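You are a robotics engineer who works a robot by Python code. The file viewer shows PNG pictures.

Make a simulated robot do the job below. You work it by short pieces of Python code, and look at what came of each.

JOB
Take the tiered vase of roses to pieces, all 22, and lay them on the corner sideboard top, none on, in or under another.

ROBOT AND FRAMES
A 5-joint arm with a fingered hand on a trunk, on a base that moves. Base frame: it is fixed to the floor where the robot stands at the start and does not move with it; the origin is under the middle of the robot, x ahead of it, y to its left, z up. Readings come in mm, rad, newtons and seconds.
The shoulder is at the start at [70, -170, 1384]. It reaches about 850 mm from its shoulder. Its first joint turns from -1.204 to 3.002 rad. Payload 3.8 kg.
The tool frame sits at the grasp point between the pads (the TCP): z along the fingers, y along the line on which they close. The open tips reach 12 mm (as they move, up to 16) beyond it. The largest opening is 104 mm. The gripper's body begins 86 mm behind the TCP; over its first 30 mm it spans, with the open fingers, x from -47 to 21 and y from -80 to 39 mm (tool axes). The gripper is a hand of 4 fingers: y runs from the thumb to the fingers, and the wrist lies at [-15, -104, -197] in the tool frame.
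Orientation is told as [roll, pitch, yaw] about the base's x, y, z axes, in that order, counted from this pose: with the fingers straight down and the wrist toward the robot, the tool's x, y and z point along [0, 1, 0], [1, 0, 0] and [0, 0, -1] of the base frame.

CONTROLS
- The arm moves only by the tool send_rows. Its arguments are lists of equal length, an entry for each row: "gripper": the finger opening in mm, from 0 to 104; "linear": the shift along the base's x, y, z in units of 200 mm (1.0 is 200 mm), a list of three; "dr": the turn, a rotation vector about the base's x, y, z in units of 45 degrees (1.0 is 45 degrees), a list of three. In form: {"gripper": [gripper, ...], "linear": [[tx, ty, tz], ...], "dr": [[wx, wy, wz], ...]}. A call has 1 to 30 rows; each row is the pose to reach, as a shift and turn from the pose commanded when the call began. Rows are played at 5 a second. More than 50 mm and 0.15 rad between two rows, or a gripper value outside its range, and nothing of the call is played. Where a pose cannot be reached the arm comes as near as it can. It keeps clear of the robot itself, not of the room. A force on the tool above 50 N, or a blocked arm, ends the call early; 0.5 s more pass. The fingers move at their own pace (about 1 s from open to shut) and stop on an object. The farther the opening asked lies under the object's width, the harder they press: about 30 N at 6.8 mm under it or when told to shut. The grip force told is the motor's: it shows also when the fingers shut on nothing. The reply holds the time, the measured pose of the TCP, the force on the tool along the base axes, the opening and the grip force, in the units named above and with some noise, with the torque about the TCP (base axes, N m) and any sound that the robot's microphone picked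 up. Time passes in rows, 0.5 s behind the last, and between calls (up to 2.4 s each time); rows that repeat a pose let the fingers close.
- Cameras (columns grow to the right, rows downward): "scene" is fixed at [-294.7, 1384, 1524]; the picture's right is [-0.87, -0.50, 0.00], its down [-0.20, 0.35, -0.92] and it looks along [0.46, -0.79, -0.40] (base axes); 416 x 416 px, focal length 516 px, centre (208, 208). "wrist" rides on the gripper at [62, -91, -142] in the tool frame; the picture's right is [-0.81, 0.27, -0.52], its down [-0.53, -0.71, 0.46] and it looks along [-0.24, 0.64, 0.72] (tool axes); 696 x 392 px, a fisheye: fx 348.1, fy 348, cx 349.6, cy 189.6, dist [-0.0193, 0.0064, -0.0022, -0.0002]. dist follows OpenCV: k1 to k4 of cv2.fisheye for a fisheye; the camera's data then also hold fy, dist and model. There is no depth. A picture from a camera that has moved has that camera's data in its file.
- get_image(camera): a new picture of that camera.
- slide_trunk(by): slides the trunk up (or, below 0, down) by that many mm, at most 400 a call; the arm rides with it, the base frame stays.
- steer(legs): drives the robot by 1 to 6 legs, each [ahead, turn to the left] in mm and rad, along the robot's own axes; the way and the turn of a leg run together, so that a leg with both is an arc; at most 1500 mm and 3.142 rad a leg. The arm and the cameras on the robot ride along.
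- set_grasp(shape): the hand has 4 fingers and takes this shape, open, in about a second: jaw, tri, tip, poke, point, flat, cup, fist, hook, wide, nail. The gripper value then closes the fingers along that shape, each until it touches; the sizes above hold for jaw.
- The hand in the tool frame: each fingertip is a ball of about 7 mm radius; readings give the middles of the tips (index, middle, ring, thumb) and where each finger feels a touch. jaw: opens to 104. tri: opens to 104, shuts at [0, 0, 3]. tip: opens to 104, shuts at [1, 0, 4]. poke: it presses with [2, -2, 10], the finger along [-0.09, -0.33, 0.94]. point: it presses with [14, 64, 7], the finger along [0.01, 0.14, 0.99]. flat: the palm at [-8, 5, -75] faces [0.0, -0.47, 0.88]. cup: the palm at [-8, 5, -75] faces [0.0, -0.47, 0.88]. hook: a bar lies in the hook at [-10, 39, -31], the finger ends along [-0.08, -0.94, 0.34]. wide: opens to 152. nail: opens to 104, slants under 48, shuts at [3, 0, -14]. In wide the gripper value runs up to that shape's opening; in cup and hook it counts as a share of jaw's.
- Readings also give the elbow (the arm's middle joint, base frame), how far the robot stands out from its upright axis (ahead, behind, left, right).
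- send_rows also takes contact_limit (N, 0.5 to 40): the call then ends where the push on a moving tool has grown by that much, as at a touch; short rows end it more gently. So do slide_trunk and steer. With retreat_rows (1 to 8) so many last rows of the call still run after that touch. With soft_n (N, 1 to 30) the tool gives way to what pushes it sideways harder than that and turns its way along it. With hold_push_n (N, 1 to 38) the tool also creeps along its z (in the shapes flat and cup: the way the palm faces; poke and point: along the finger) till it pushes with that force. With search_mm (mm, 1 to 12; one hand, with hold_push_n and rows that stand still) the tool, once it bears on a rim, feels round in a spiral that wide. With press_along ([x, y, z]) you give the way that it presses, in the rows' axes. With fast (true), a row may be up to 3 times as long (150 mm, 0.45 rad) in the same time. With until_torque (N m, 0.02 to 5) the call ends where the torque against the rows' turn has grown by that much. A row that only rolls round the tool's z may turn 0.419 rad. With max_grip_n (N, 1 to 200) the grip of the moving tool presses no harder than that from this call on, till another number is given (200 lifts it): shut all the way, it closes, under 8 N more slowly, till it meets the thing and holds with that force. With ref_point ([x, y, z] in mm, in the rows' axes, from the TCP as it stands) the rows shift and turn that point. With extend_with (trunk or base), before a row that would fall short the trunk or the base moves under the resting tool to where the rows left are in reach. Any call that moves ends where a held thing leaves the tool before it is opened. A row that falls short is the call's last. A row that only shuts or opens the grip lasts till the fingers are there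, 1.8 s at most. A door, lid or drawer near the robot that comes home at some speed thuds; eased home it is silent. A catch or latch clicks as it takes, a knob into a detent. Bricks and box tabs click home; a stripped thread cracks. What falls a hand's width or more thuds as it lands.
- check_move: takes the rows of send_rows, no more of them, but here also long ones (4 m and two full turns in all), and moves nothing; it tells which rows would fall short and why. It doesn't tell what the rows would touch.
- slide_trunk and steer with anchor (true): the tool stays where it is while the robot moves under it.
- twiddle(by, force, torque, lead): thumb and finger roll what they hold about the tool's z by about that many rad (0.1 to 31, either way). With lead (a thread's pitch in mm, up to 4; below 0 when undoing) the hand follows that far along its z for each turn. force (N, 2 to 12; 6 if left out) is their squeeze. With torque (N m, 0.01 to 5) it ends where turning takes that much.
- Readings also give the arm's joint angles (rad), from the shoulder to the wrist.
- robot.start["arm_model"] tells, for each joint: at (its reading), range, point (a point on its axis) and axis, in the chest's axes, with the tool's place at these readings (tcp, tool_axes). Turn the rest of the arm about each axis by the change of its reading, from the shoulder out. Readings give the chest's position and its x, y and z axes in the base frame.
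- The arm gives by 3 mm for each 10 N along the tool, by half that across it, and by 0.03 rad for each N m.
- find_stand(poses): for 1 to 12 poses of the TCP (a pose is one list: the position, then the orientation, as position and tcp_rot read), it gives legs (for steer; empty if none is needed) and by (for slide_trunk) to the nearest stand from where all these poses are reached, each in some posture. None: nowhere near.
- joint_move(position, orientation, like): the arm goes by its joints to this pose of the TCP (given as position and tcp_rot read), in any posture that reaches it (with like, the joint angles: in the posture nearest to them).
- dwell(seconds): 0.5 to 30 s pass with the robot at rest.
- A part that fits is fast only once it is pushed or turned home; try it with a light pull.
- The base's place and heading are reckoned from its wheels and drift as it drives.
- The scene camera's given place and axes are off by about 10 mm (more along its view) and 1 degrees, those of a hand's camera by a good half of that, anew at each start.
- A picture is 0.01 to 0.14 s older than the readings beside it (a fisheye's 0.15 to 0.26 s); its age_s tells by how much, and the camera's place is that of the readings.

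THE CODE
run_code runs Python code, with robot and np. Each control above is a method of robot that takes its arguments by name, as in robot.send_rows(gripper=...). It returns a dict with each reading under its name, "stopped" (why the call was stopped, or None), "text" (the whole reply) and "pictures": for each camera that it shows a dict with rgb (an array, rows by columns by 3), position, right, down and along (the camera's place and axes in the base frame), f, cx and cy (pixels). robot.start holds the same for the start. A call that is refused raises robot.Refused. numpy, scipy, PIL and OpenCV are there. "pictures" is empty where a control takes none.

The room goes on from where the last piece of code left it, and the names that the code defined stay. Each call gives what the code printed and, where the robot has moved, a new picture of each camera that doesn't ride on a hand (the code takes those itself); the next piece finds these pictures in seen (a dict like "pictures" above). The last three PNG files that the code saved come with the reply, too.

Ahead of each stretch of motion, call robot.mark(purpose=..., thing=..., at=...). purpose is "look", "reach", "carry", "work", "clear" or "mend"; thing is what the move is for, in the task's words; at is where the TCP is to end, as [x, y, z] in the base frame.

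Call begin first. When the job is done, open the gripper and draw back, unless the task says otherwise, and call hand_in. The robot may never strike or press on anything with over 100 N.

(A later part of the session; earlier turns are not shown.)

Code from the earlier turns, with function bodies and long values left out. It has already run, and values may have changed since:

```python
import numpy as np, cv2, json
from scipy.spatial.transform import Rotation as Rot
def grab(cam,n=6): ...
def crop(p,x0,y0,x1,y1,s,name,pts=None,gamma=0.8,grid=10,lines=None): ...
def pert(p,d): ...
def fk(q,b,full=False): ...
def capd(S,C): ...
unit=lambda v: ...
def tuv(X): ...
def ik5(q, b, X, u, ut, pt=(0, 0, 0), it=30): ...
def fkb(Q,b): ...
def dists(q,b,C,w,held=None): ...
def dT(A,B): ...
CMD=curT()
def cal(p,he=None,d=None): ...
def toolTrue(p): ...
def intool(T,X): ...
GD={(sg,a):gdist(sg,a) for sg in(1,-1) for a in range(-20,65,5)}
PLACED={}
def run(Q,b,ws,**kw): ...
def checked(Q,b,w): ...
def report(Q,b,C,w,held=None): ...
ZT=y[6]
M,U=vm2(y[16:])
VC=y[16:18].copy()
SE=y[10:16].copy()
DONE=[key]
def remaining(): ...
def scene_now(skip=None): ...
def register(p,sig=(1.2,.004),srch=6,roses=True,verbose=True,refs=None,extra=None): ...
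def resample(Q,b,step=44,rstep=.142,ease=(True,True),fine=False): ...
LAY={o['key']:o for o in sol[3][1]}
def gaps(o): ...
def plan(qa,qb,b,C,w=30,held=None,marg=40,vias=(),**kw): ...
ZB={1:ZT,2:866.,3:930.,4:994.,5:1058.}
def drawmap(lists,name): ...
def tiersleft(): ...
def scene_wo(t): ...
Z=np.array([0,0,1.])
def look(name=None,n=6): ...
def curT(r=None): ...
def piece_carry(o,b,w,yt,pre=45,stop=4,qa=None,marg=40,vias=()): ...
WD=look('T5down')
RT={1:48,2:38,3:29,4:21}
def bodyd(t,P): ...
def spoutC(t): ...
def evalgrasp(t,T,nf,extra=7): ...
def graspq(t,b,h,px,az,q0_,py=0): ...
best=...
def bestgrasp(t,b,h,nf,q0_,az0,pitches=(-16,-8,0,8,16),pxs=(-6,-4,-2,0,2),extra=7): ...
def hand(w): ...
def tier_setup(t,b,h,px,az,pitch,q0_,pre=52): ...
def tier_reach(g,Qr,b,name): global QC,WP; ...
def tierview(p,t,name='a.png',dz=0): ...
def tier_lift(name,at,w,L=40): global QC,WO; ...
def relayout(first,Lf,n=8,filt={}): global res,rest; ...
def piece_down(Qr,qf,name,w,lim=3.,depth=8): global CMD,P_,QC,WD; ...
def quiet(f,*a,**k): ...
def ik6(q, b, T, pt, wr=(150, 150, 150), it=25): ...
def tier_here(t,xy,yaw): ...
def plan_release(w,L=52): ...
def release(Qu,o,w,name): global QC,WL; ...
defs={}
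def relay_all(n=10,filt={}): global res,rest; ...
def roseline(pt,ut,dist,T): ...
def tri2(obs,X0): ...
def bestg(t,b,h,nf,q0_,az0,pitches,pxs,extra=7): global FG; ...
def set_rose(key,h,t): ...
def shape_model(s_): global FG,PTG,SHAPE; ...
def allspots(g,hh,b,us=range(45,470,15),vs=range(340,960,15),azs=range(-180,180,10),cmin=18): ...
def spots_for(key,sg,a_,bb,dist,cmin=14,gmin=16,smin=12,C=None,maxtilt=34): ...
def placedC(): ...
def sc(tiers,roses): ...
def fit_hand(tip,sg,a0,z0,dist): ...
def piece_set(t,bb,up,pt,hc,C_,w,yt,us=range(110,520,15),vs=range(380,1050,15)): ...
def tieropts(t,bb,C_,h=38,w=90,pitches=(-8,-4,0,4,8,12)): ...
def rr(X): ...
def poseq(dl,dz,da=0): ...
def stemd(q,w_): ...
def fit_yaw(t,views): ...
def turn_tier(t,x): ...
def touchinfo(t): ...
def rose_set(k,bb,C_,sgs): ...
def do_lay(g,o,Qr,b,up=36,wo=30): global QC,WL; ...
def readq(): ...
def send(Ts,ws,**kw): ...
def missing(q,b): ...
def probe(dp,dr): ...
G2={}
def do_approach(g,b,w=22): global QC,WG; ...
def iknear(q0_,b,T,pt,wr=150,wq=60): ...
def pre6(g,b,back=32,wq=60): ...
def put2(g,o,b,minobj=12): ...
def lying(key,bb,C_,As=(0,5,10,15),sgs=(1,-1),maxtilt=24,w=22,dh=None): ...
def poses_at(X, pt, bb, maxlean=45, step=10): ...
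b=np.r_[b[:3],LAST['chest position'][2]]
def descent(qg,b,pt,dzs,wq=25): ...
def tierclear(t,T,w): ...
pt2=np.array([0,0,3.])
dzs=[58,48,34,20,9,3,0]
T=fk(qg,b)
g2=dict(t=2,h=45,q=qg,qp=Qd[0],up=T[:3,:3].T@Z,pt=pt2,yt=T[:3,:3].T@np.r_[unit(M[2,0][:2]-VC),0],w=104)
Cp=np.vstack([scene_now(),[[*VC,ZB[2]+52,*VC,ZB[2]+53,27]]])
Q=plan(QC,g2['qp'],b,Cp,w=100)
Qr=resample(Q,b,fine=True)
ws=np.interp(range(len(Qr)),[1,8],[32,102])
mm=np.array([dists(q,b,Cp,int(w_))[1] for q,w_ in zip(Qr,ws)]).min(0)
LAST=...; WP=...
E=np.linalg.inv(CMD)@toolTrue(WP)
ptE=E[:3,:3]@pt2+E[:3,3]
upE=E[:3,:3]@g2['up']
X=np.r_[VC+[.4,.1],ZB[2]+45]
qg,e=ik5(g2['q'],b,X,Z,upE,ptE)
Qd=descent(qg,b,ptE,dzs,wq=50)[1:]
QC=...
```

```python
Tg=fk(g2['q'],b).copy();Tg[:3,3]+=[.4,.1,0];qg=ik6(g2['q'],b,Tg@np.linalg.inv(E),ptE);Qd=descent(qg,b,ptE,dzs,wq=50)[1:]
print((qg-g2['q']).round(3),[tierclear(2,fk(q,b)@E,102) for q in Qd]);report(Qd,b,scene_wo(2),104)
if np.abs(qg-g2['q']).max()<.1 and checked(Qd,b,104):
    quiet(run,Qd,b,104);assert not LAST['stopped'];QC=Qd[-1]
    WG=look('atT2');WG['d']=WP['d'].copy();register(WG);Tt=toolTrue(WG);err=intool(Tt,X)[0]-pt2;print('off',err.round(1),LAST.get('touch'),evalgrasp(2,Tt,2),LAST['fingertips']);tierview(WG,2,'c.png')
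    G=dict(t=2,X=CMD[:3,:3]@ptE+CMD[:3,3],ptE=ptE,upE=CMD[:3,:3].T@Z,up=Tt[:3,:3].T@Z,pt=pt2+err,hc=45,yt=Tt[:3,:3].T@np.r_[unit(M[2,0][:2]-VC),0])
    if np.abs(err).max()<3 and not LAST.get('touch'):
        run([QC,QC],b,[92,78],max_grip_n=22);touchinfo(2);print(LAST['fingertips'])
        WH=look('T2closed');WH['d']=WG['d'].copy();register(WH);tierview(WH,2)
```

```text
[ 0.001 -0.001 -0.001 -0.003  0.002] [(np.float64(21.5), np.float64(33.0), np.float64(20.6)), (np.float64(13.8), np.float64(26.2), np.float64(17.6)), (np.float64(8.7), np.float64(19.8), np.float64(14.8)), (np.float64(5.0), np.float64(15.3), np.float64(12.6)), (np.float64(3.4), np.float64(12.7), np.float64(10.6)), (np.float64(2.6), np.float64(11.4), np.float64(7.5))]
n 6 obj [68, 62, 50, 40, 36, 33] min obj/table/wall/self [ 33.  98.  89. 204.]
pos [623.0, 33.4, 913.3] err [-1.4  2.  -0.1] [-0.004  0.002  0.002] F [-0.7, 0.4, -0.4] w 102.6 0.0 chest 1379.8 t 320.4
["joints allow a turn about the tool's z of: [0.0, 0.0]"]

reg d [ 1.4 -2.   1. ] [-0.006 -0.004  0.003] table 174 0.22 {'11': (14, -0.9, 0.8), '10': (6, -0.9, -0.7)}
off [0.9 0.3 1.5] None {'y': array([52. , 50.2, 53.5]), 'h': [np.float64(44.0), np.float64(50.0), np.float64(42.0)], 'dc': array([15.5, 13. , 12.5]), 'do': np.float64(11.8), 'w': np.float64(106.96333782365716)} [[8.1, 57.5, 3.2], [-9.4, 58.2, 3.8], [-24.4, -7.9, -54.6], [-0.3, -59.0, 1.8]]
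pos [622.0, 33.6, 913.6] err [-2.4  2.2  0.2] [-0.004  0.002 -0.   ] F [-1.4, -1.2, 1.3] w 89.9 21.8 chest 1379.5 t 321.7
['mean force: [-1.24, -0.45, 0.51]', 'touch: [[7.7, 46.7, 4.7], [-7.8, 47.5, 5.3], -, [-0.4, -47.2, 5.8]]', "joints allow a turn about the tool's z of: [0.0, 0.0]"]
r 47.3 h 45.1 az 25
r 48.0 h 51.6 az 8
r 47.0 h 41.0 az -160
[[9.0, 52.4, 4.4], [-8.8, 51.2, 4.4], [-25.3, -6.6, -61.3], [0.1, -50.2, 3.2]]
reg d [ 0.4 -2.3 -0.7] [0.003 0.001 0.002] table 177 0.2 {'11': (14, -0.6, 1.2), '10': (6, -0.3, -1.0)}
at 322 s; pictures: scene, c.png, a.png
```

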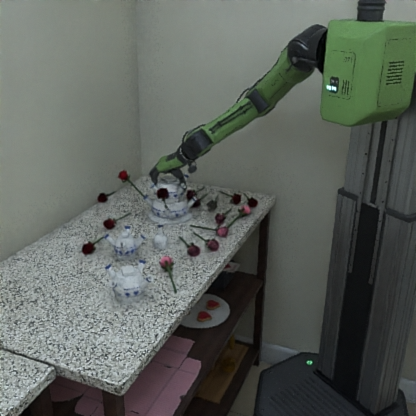

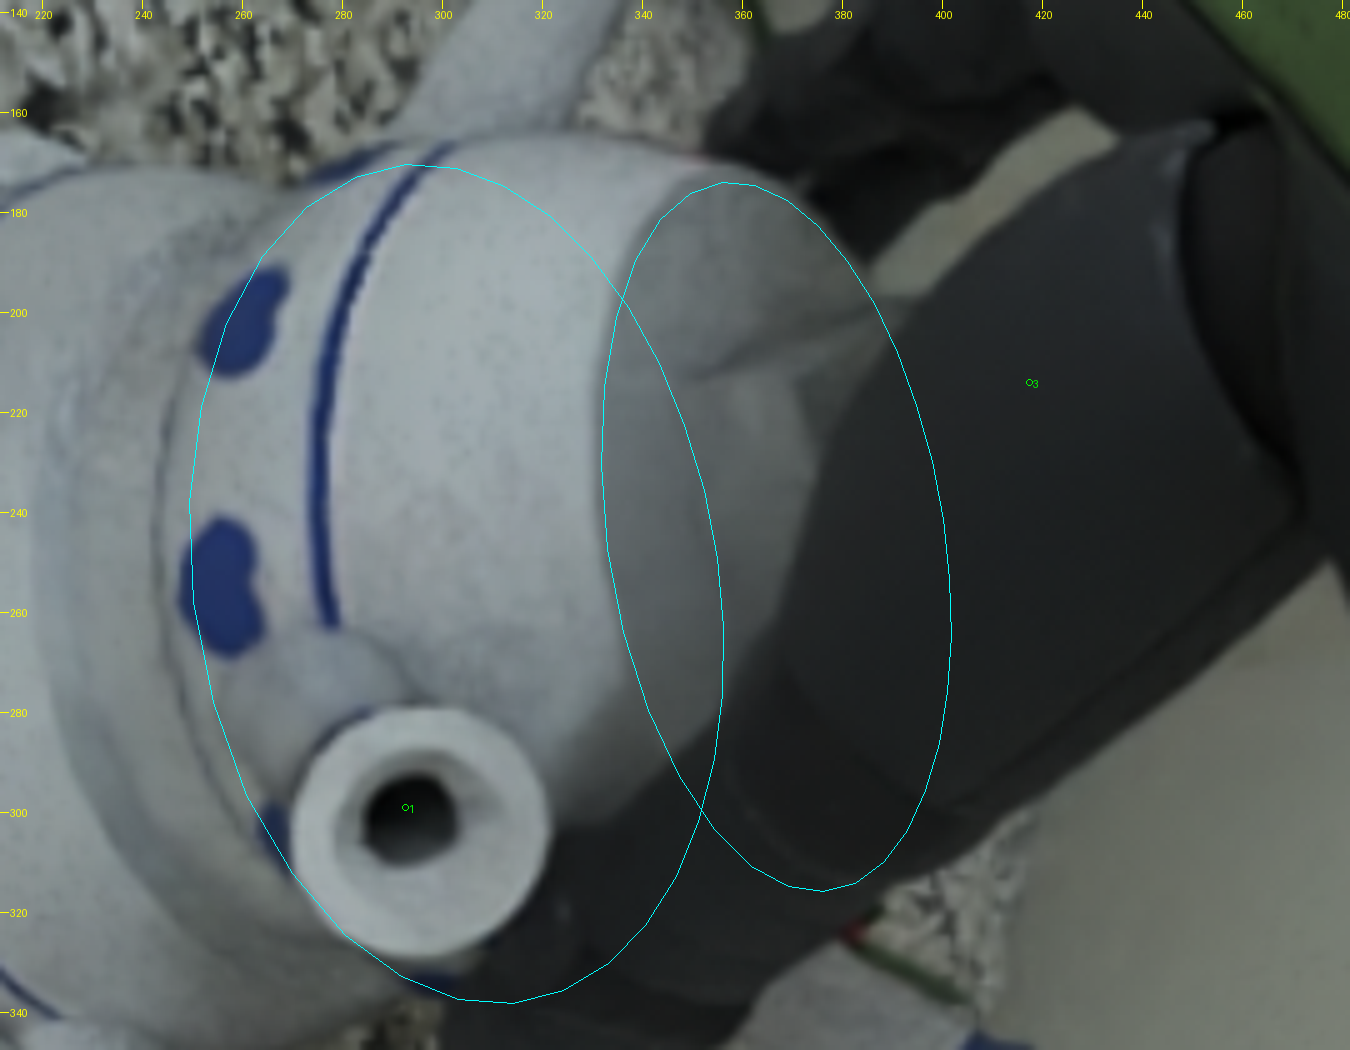

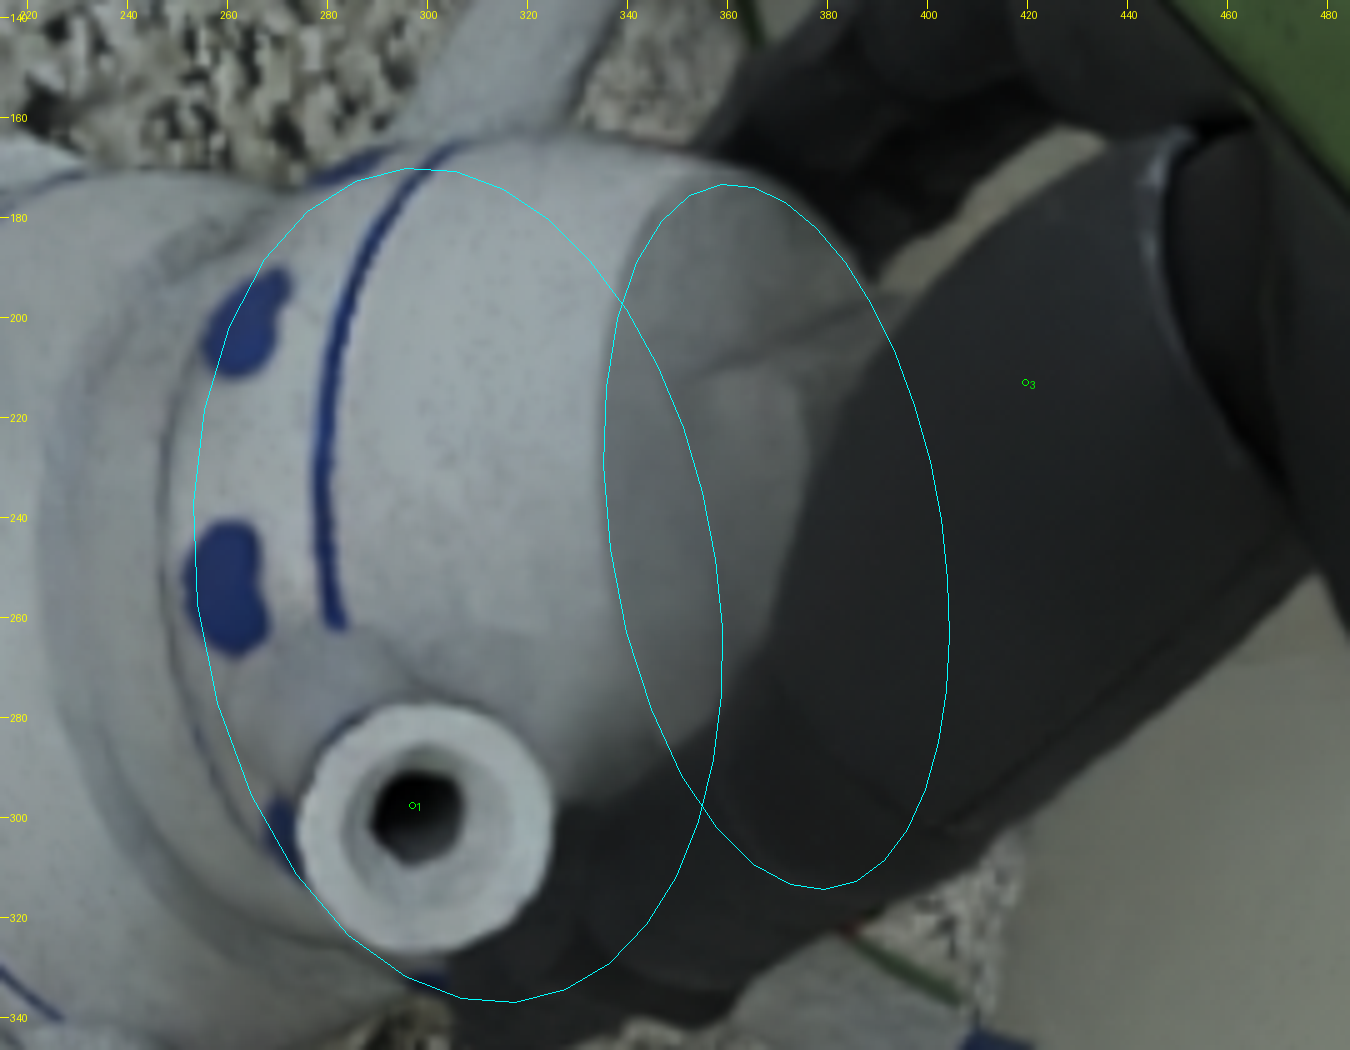

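```python
Ql=[];q=QC
for dz in(3,9,17,26,32):
    T2_=CMD.copy();T2_[2,3]+=dz;q=ik6(q,b,T2_,G['ptE']);Ql.append(q)
Ql=np.array(Ql);print([np.degrees(Rot.from_matrix(fk(q,b)[:3,:3]@CMD[:3,:3].T).as_rotvec()).round(1).tolist() for q in Ql]);report(Ql,b,scene_wo(2),90)
if checked(Ql,b,76):
    robot.mark(purpose='carry',thing='second tier of the vase',at=LAY['T2']['X'].round().tolist())
    quiet(run,Ql,b,76);assert not LAST['stopped'];QC=Ql[-1];print(LAST['fingertips'])
    WO=look('T2out');WO['d']=WG['d'].copy();register(WO);tierview(WO,2,dz=32)
    S=grab('scene');Sc=pert(S,SE);crop(Sc,125,140,215,230,10,'b.png',gamma=.8)
```

```text
[[-0.1, -0.3, -0.0], [-0.2, -0.8, -0.0], [-0.4, -1.6, -0.0], [-0.7, -2.5, -0.0], [-0.9, -3.1, -0.0]]
n 5 obj [36, 41, 48, 56, 62] min obj/table/wall/self [ 36. 102.  90. 205.]
pos [623.3, 33.2, 944.7] err [-1.   1.7 -0.6] [-0.002  0.004  0.001] F [0.5, 0.1, -3.8] w 90.6 21.6 chest 1380.0 t 324.0
['touch: [[9.0, 46.6, 5.5], [-7.5, 46.3, 6.6], -, [-0.4, -46.3, 5.4]]', "joints allow a turn about the tool's z of: [0.0, 0.0]"]

[[9.0, 52.4, 4.4], [-7.5, 50.2, 4.4], [-25.7, -4.6, -65.6], [0.0, -51.7, 4.1]]
reg d [-0.4 -1.8 -1.3] [-0.002 -0.001  0.003] table 169 0.21 {'11': (14, -0.6, 0.8)}
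at 324 s; pictures: scene, a.png, b.png
```

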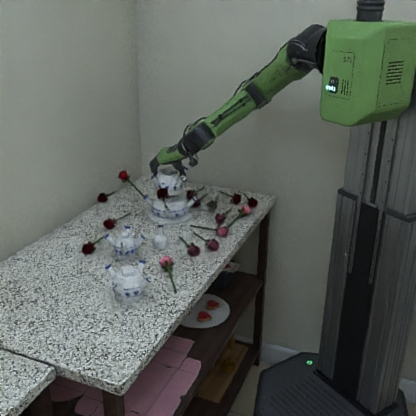

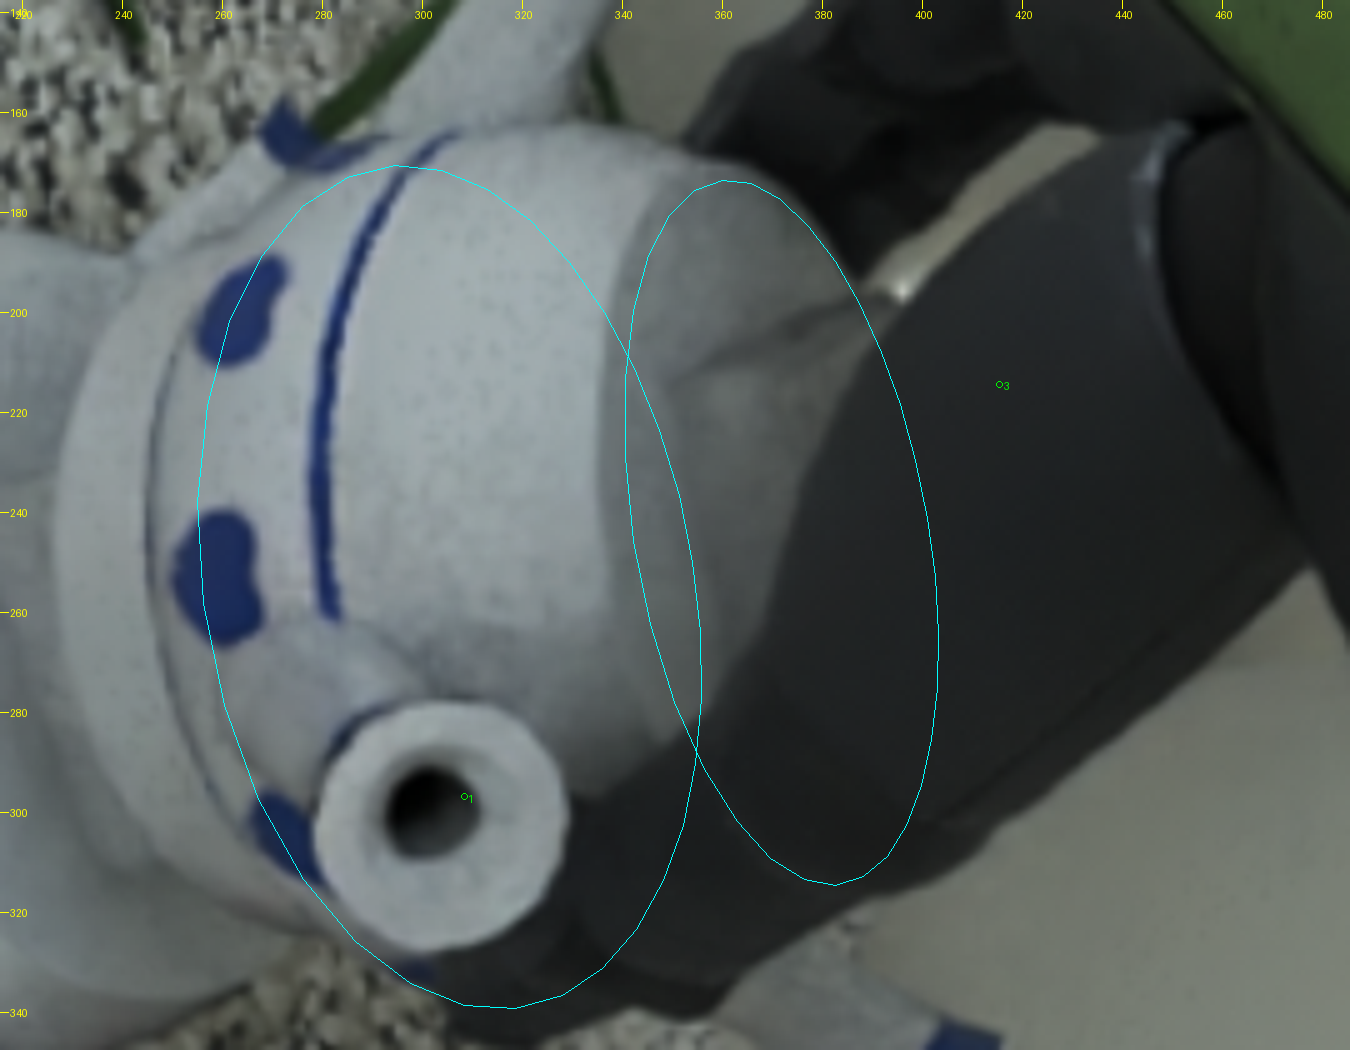

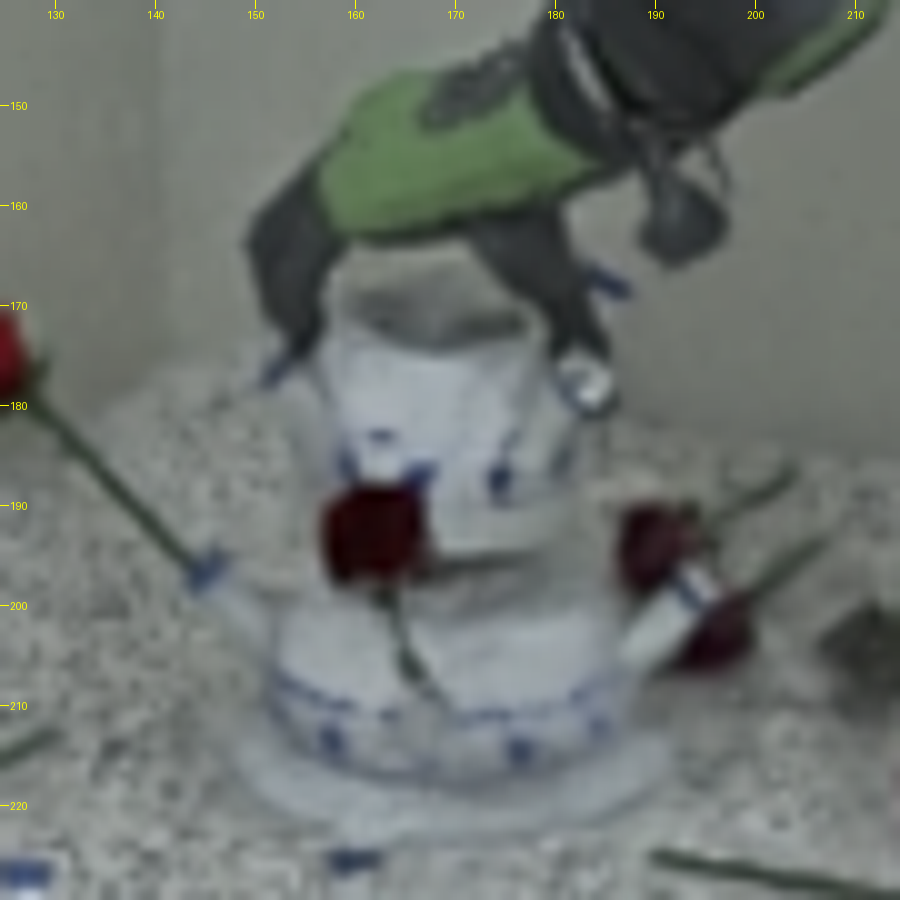

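```python
import inspect
if 'T2' not in DONE: DONE.append('T2')
print(tuv(LAY['T2']['X']), tiersleft(), remaining())
r_=piece_set(2,b,G['up'],G['pt'],45,scene_now(),104,G['yt'],us=range(260,340,10),vs=range(760,850,10))
print(r_.keys(), len(r_['L']))
L_=r_['L']
print(L_[0].keys())
for o in L_:
    print(tuv(o['X']).round(), gaps(o), np.round(o['q'],2), {k:round(float(v),1) for k,v in o.items() if isinstance(v,(float,np.floating))})
```

```text
[[290. 800.]] [0, 1] [(1, 1), (1, 0)]
2 8
dict_keys(['L', 'caps', 'rs', 'S', 'xy', 'base', 't1']) 8
dict_keys(['key', 't', 'g', 'X', 'u', 'ut', 'pt', 'q', 'c', 'drop', 'tilt', 'sg', 'S', 'caps', 'rs', 'yaw', 'b', 'pen'])
[[280. 800.]] [22, 25] [ 0.59  0.15  0.75 -0.51 -0.49] {'c': 23.7, 'yaw': 2.3, 'pen': 1.0}
[[290. 800.]] [32, 29] [ 0.63  0.16  0.68 -0.48 -0.48] {'c': 27.7, 'yaw': 2.3, 'pen': 1.0}
[[290. 810.]] [28, 38] [ 0.67  0.15  0.59 -0.44 -0.5 ] {'c': 36.7, 'yaw': 2.3, 'pen': 1.0}
[[290. 820.]] [26, 47] [ 0.73  0.14  0.49 -0.39 -0.51] {'c': 45.5, 'yaw': 2.3, 'pen': 1.0}
[[300. 790.]] [22, 27] [ 0.63  0.17  0.67 -0.48 -0.46] {'c': 24.9, 'yaw': 2.3, 'pen': 0.9}
[[300. 800.]] [30, 35] [ 0.67  0.16  0.59 -0.44 -0.48] {'c': 32.8, 'yaw': 2.3, 'pen': 1.0}
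[[300. 810.]] [38, 43] [ 0.73  0.15  0.49 -0.39 -0.5 ] {'c': 41.2, 'yaw': 2.3, 'pen': 1.0}
[[310. 800.]] [24, 41] [ 0.73  0.17  0.48 -0.39 -0.48] {'c': 39.0, 'yaw': 2.3, 'pen': 1.0}
at 324 s; pictures: none, as the robot has not moved
```

```python
o=L_[1];LAY['T2']=o
Qr,m,qf=piece_carry(o,b,90,G['yt'],stop=5)
print(np.round(Qr,2)); print(checked(Qr,b,76))
```

```text
max tilt 3.2
n 16 obj [24, 41, 38, 39, 46, 56, 69, 62, 52, 45, 39, 39, 41, 32, 34, 33] min obj/table/wall/self [ 24.  -6. 102.  75.]
[[284, 360, 152], [300, 392, 169], [317, 425, 182], [333, 460, 190], [341, 497, 191], [343, 536, 190], [344, 575, 188], [343, 614, 185], [340, 653, 181], [336, 692, 176], [328, 729, 165], [317, 760, 144], [302, 783, 117], [289, 800, 85], [289, 799, 61], [289, 799, 52]]
[[-0.4   0.98  1.92 -1.47  1.1 ]
 [-0.24  0.91  1.88 -1.54  0.95]
 [-0.1   0.85  1.83 -1.54  0.8 ]
 [ 0.01  0.8   1.77 -1.49  0.65]
 [ 0.09  0.73  1.73 -1.41  0.49]
 [ 0.15  0.67  1.69 -1.33  0.33]
 [ 0.22  0.59  1.63 -1.26  0.18]
 [ 0.29  0.52  1.56 -1.2   0.05]
 [ 0.36  0.45  1.48 -1.14 -0.06]
 [ 0.43  0.38  1.39 -1.07 -0.17]
 [ 0.49  0.31  1.29 -0.99 -0.27]
 [ 0.53  0.25  1.17 -0.9  -0.34]
 [ 0.56  0.2   1.04 -0.79 -0.4 ]
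 [ 0.58  0.17  0.89 -0.66 -0.46]
 [ 0.61  0.16  0.76 -0.55 -0.46]
 [ 0.63  0.16  0.7  -0.5  -0.47]]
True
at 324 s; pictures: scene
```

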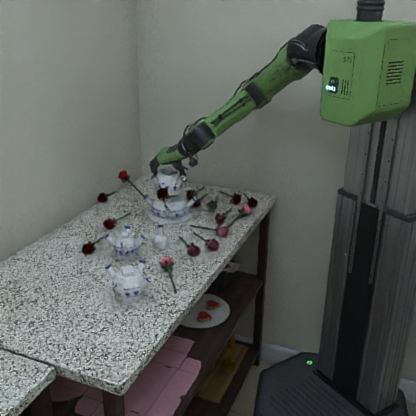

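```python
name='second tier of the vase'
ok_=quiet(piece_down,Qr,qf,name,76,lim=5,depth=9);print(ok_,LAST['stopped'],LAST['force'],LAST['gripper_width'])
crop(cal(WD),0,0,696,392,2,'l.png',gamma=.7,grid=20)
```

```text
pos [572.2, 487.0, 853.1] err [-1.8  2.1 -0.9] [ 0.    -0.007  0.006] F [-0.6, 0.4, -2.4] w 89.6 22.2 chest 1380.2 t 327.6
['touch: [[7.6, 46.9, 5.1], [-7.0, 44.7, 6.2], -, [1.3, -46.8, 5.7]]', "joints allow a turn about the tool's z of: [0.0, 0.0]"]
reg d [ 1.8 -1.6  1.2] [ 0.001 -0.002 -0.   ] table 115 0.17 {}
true pt [[290.361 800.557]] gap 4.4 lean 0.1
stopped in row 3: the force on the tool changed by as much as was asked; the commanded pose now lies on the row's line, as far along as the tool got
pos [572.3, 486.7, 852.6] err [-1.7  1.8  7.6] [ 0.003 -0.009  0.005] F [1.2, 0.6, -0.9] w 88.2 22.0 chest 1380.1 t 328.7
['touch: [[8.4, 46.4, 5.1], [-7.1, 46.2, 5.4], -, [1.4, -45.9, 4.2]]', "joints allow a turn about the tool's z of: [0.0, 0.0]", "stopped in row 3: the force on the tool changed by as much as was asked; the commanded pose now lies on the row's line, as far along as the tool got"]

True stopped in row 3: the force on the tool changed by as much as was asked; the commanded pose now lies on the row's line, as far along as the tool got [1.2, 0.6, -0.9] 88.2
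at 329 s; pictures: scene, l.png
```

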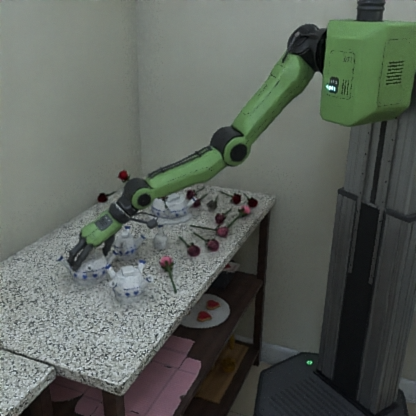

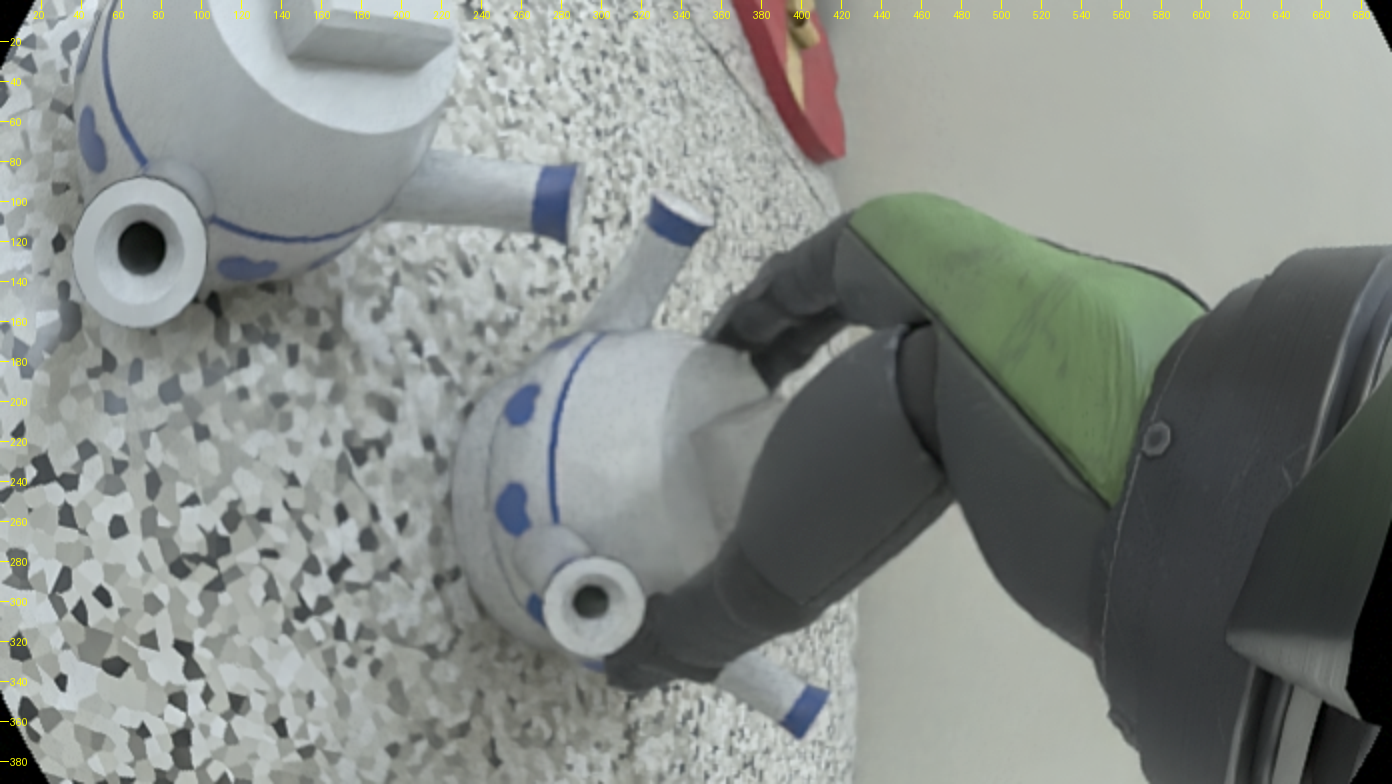

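```python
W2=look('T2touch');W2['d']=WD['d'].copy();register(W2,roses=False)
Tt=toolTrue(W2);P2=Tt[:3,:3]@G['pt']+Tt[:3,3];print(tuv(P2),P2[2]-ZT-45, CMD[:3,3], curT()[:3,3])
crop(cal(W2),180,80,480,392,3,'l2.png',gamma=.7,grid=20)
crop(cal(WD),180,80,480,392,3,'l1.png',gamma=.7,grid=20)
Qu,o2=plan_release(104,L=60)
```

```text
reg d [ 0.5 -0.2  0.4] [-0.005 -0.001  0.   ] table 116 0.17 {}
[[290.677 800.71 ]] 3.363128428911523 [577.996 480.869 852.604] [576.3   482.639 852.6  ]
0 [0. 0. 0.] 12.8; 4 [-0. -0. -0.] 14.7; 14 [-0.  -0.1 -0.1] 19.0; 28 [-0.1 -0.2 -0.2] 24.5; 42 [-0.1 -0.3 -0.3] 32.5; 60 [-0.2 -0.4 -0.5] 43.9; 
n 6 obj [29, 29, 29, 30, 34, 45] min obj/table/wall/self [ 29.  38. 247.  75.]
True
at 329 s; pictures: scene, l2.png, l1.png
```

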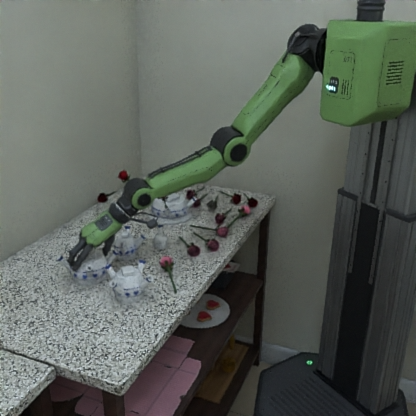

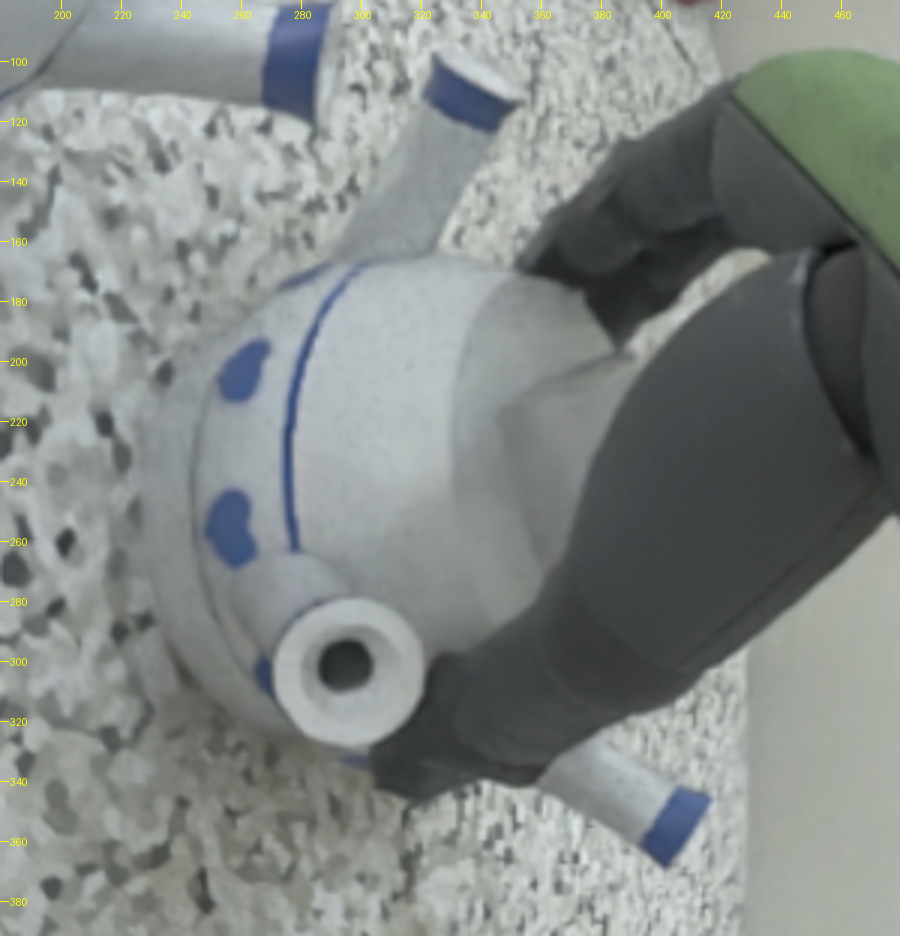

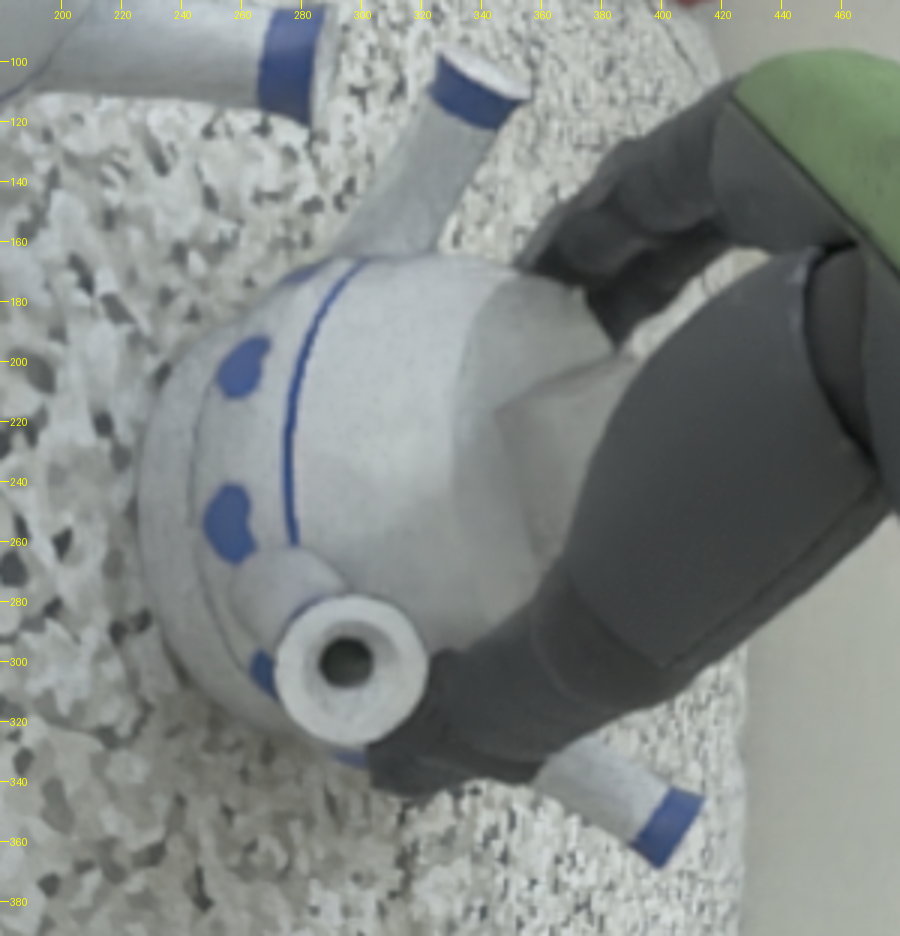

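```python
quiet(release,Qu,o2,104,name);print(LAST['stopped'],LAST.get('sound'));print(PLACED.keys())
```

```text
pos [572.9, 486.1, 912.5] err [-1.1  1.1 -0.1] [ 0.001 -0.004  0.005] F [0.2, -0.1, -0.8] w 97.5 0.1 chest 1380.2 t 331.8
["joints allow a turn about the tool's z of: [0.0, 0.0]"]
reg d [ 0.8 -1.7 -0.8] [ 0.    -0.004  0.003] table 277 0.16 {}

None None
dict_keys([(5, 0), (2, 2), (1, 2), (3, 2), (4, 2), (1, 3), (4, 3), (4, 1), (4, 0), 'T5', 'T4', (3, 1), (3, 0), (3, 3), 'T3', (2, 1), (2, 0), (2, 3), 'T2'])
at 333 s; pictures: scene, l.png
```

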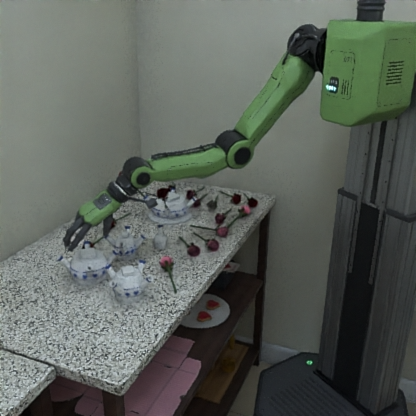

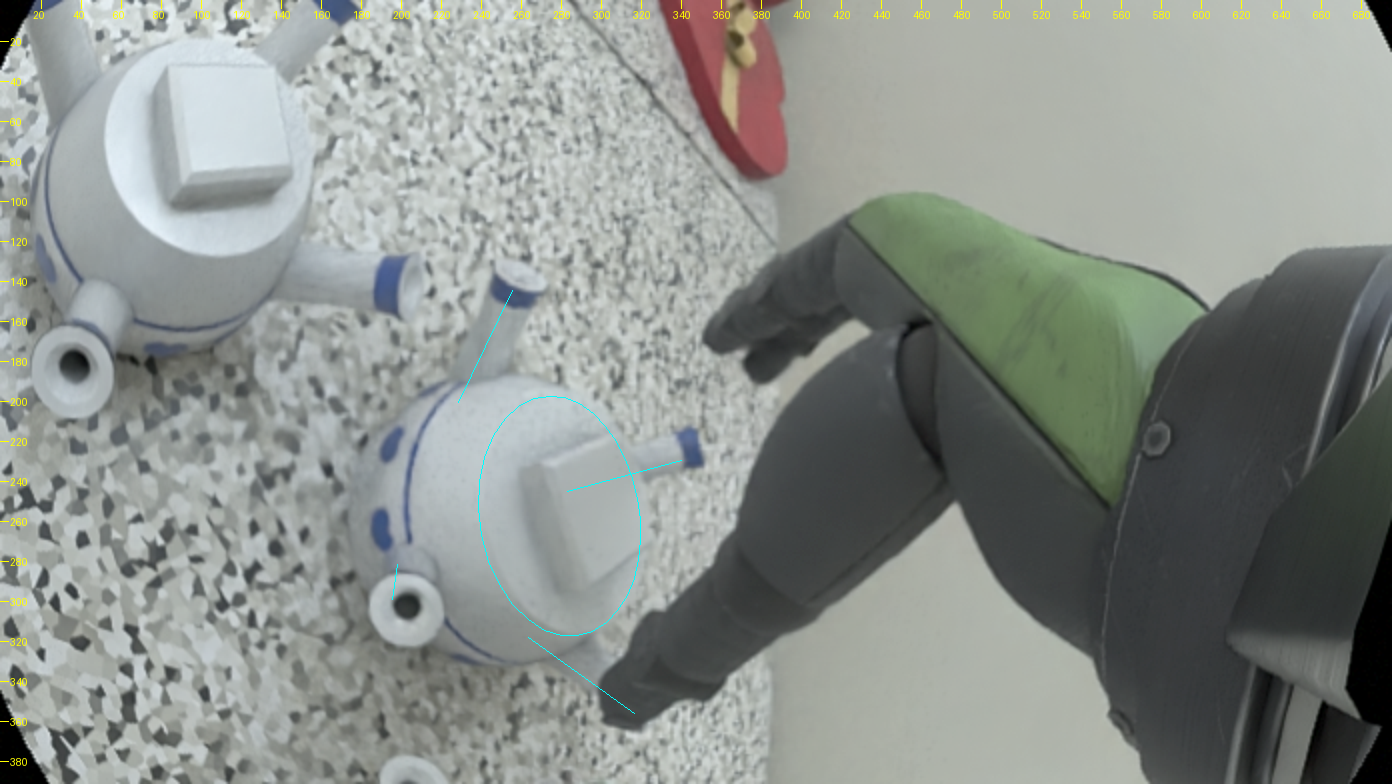

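```python
for n in ['grasp_plan','reach_plan','fetch','do_reach','pick']:
    print(defs[n][-1][1]); print()
shape_model('jaw')
for key in [(1,1),(1,0)]:
    print(key,tuv(M[key]),U[key].round(2),tuv(M[key]+100*U[key]), LAY[key]['g'])
    for r in best(key,b,(0,5,10,15,20,25,30),C=scene_now(key)): print('  ',r[:4],r[4].round(2))
print(GD)
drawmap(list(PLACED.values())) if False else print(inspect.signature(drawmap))
```

```text
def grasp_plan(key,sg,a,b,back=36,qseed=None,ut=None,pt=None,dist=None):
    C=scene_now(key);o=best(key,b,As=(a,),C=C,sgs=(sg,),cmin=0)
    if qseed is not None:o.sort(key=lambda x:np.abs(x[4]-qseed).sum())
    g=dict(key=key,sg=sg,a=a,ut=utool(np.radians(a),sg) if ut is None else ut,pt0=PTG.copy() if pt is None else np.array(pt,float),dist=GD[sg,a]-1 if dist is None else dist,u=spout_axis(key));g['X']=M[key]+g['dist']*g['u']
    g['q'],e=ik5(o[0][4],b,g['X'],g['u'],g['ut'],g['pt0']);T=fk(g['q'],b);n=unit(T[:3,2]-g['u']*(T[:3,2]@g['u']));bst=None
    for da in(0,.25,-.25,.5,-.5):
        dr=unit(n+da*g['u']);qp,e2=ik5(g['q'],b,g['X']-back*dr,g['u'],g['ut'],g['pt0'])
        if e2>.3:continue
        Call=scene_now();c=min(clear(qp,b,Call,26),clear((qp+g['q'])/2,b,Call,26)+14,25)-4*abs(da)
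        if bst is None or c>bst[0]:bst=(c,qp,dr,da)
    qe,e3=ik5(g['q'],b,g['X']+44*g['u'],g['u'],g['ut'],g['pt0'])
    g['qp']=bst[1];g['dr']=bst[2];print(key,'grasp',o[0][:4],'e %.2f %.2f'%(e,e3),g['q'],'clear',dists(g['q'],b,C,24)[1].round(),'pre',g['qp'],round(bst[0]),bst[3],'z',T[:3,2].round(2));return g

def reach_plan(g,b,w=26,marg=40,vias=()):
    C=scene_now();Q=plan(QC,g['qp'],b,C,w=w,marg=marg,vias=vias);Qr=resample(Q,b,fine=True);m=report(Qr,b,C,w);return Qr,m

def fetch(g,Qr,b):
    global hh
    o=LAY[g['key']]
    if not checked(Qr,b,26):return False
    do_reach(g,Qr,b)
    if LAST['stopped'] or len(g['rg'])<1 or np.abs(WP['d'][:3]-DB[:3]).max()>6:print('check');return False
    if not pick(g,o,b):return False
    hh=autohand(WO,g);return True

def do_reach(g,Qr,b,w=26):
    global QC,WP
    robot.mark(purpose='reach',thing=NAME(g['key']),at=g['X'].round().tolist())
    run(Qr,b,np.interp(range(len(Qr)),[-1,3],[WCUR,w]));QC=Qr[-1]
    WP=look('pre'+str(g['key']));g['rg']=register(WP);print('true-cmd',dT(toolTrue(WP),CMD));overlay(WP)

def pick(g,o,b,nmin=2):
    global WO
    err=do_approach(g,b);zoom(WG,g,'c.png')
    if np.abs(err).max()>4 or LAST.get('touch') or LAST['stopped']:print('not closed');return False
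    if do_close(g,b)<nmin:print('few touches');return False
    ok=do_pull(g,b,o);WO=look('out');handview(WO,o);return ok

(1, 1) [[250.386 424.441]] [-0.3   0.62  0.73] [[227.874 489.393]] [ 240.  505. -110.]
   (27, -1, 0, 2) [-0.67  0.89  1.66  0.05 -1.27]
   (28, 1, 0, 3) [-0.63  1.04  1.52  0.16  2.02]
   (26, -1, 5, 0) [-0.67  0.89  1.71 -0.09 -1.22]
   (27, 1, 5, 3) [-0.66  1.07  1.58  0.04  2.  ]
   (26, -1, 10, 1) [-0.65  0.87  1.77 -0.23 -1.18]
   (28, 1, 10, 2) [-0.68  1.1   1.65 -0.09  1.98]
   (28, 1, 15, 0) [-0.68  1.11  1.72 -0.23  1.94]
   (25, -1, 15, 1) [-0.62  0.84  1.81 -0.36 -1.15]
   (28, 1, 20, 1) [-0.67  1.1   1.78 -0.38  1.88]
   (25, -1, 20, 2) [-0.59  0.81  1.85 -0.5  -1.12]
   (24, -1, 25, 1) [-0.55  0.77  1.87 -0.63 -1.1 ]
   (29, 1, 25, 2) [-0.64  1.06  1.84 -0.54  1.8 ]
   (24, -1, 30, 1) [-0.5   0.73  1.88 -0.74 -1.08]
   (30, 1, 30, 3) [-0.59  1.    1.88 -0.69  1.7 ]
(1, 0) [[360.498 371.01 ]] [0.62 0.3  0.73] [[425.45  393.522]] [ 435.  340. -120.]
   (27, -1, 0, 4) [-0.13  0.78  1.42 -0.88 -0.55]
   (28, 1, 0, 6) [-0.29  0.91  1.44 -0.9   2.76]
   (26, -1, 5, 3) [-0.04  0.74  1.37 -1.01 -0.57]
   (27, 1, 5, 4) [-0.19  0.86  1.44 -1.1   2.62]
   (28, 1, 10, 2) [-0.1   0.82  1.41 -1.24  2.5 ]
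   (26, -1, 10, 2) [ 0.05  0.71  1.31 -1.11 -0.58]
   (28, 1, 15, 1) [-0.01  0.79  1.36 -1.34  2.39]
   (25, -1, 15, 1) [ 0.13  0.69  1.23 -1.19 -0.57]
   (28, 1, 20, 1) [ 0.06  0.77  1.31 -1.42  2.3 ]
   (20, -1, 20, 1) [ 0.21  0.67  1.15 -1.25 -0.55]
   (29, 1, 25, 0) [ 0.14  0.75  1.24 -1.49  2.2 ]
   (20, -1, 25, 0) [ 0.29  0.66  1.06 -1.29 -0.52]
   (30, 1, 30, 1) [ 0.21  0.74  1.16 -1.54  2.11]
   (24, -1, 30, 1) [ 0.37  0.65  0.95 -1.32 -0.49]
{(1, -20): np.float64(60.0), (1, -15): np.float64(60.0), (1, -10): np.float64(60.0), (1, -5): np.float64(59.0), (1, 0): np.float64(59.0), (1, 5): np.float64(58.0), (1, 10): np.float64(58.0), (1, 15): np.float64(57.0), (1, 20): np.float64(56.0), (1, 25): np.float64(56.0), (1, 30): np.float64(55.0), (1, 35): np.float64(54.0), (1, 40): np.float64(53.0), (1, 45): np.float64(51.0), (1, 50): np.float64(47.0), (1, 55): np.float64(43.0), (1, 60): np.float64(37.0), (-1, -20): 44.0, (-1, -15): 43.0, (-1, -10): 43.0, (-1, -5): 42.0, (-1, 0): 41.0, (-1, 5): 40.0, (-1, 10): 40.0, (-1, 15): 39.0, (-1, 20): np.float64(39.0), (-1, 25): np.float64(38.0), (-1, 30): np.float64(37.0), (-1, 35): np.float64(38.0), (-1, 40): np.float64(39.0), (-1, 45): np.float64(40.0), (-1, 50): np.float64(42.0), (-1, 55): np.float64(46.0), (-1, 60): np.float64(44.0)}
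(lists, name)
at 333 s; pictures: none, as the robot has not moved
```

```python
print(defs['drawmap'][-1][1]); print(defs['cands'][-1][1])
import time
SPT={}
t0=time.time()
for key,sg,a_ in [((1,1),1,5),((1,1),-1,10),((1,0),1,10),((1,0),-1,10)]:
    try:
        r=spots_for(key,sg,a_,b,GD[sg,a_]-1,maxtilt=18);SPT[key,sg,a_]=r
    except Exception as e: print(key,sg,a_,e)
    print(time.time()-t0)
```

```text
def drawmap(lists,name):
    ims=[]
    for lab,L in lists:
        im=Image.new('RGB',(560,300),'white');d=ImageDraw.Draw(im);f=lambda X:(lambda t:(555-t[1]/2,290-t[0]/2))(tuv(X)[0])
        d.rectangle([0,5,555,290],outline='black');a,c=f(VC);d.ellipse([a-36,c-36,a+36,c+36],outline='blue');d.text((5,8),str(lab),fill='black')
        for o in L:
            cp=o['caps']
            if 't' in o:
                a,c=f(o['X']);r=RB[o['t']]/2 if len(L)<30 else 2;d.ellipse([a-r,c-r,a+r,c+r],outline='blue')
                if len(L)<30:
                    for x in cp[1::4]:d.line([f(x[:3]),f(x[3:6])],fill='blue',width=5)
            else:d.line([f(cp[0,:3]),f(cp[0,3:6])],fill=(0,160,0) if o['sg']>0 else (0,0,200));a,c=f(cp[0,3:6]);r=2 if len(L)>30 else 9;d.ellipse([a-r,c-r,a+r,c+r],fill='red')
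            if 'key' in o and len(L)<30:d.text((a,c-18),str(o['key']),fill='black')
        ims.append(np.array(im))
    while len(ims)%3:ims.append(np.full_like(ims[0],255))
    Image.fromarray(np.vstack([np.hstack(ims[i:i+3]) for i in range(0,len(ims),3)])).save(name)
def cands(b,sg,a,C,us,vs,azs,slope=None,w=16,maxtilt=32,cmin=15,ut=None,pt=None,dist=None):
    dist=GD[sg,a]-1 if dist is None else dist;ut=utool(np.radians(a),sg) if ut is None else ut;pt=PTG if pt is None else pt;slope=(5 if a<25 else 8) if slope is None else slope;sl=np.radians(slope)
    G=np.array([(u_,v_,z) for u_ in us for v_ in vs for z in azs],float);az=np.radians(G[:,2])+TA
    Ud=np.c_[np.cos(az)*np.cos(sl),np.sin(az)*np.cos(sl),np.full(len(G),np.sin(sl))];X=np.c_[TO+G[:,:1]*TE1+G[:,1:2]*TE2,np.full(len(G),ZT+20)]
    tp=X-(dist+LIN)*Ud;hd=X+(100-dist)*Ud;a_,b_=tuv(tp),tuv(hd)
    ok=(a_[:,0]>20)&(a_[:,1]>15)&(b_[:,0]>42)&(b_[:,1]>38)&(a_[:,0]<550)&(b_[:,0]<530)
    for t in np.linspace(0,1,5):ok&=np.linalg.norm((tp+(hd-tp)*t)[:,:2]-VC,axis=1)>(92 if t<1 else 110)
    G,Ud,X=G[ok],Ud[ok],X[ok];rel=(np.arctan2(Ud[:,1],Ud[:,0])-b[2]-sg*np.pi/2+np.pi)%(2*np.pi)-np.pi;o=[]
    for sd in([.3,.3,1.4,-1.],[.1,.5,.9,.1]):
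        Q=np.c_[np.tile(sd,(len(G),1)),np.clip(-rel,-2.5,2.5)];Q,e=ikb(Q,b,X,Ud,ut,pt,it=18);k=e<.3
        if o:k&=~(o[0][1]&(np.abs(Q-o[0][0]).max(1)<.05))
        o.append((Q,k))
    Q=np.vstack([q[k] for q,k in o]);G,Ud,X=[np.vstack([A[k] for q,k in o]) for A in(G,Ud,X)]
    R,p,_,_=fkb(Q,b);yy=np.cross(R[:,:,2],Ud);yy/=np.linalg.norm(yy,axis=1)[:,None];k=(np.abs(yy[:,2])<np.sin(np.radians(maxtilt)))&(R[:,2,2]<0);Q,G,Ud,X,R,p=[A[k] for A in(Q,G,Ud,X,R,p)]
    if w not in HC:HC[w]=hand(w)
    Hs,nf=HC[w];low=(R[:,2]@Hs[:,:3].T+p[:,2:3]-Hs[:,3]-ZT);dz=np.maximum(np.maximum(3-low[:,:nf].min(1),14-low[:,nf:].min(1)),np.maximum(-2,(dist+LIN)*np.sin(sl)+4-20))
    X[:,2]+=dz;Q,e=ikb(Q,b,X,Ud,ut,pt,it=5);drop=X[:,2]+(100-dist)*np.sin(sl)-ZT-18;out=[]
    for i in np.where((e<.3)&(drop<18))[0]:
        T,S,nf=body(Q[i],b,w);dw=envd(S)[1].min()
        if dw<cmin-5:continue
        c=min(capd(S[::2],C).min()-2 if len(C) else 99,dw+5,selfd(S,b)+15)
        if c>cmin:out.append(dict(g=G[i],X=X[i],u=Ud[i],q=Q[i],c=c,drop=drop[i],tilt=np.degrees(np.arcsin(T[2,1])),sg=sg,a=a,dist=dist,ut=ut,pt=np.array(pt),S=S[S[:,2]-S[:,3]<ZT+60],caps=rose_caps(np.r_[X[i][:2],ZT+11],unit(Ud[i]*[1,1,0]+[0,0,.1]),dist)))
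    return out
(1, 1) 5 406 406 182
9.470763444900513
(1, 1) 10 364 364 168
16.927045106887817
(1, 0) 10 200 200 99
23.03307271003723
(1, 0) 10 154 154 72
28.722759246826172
at 333 s; pictures: none, as the robot has not moved
```

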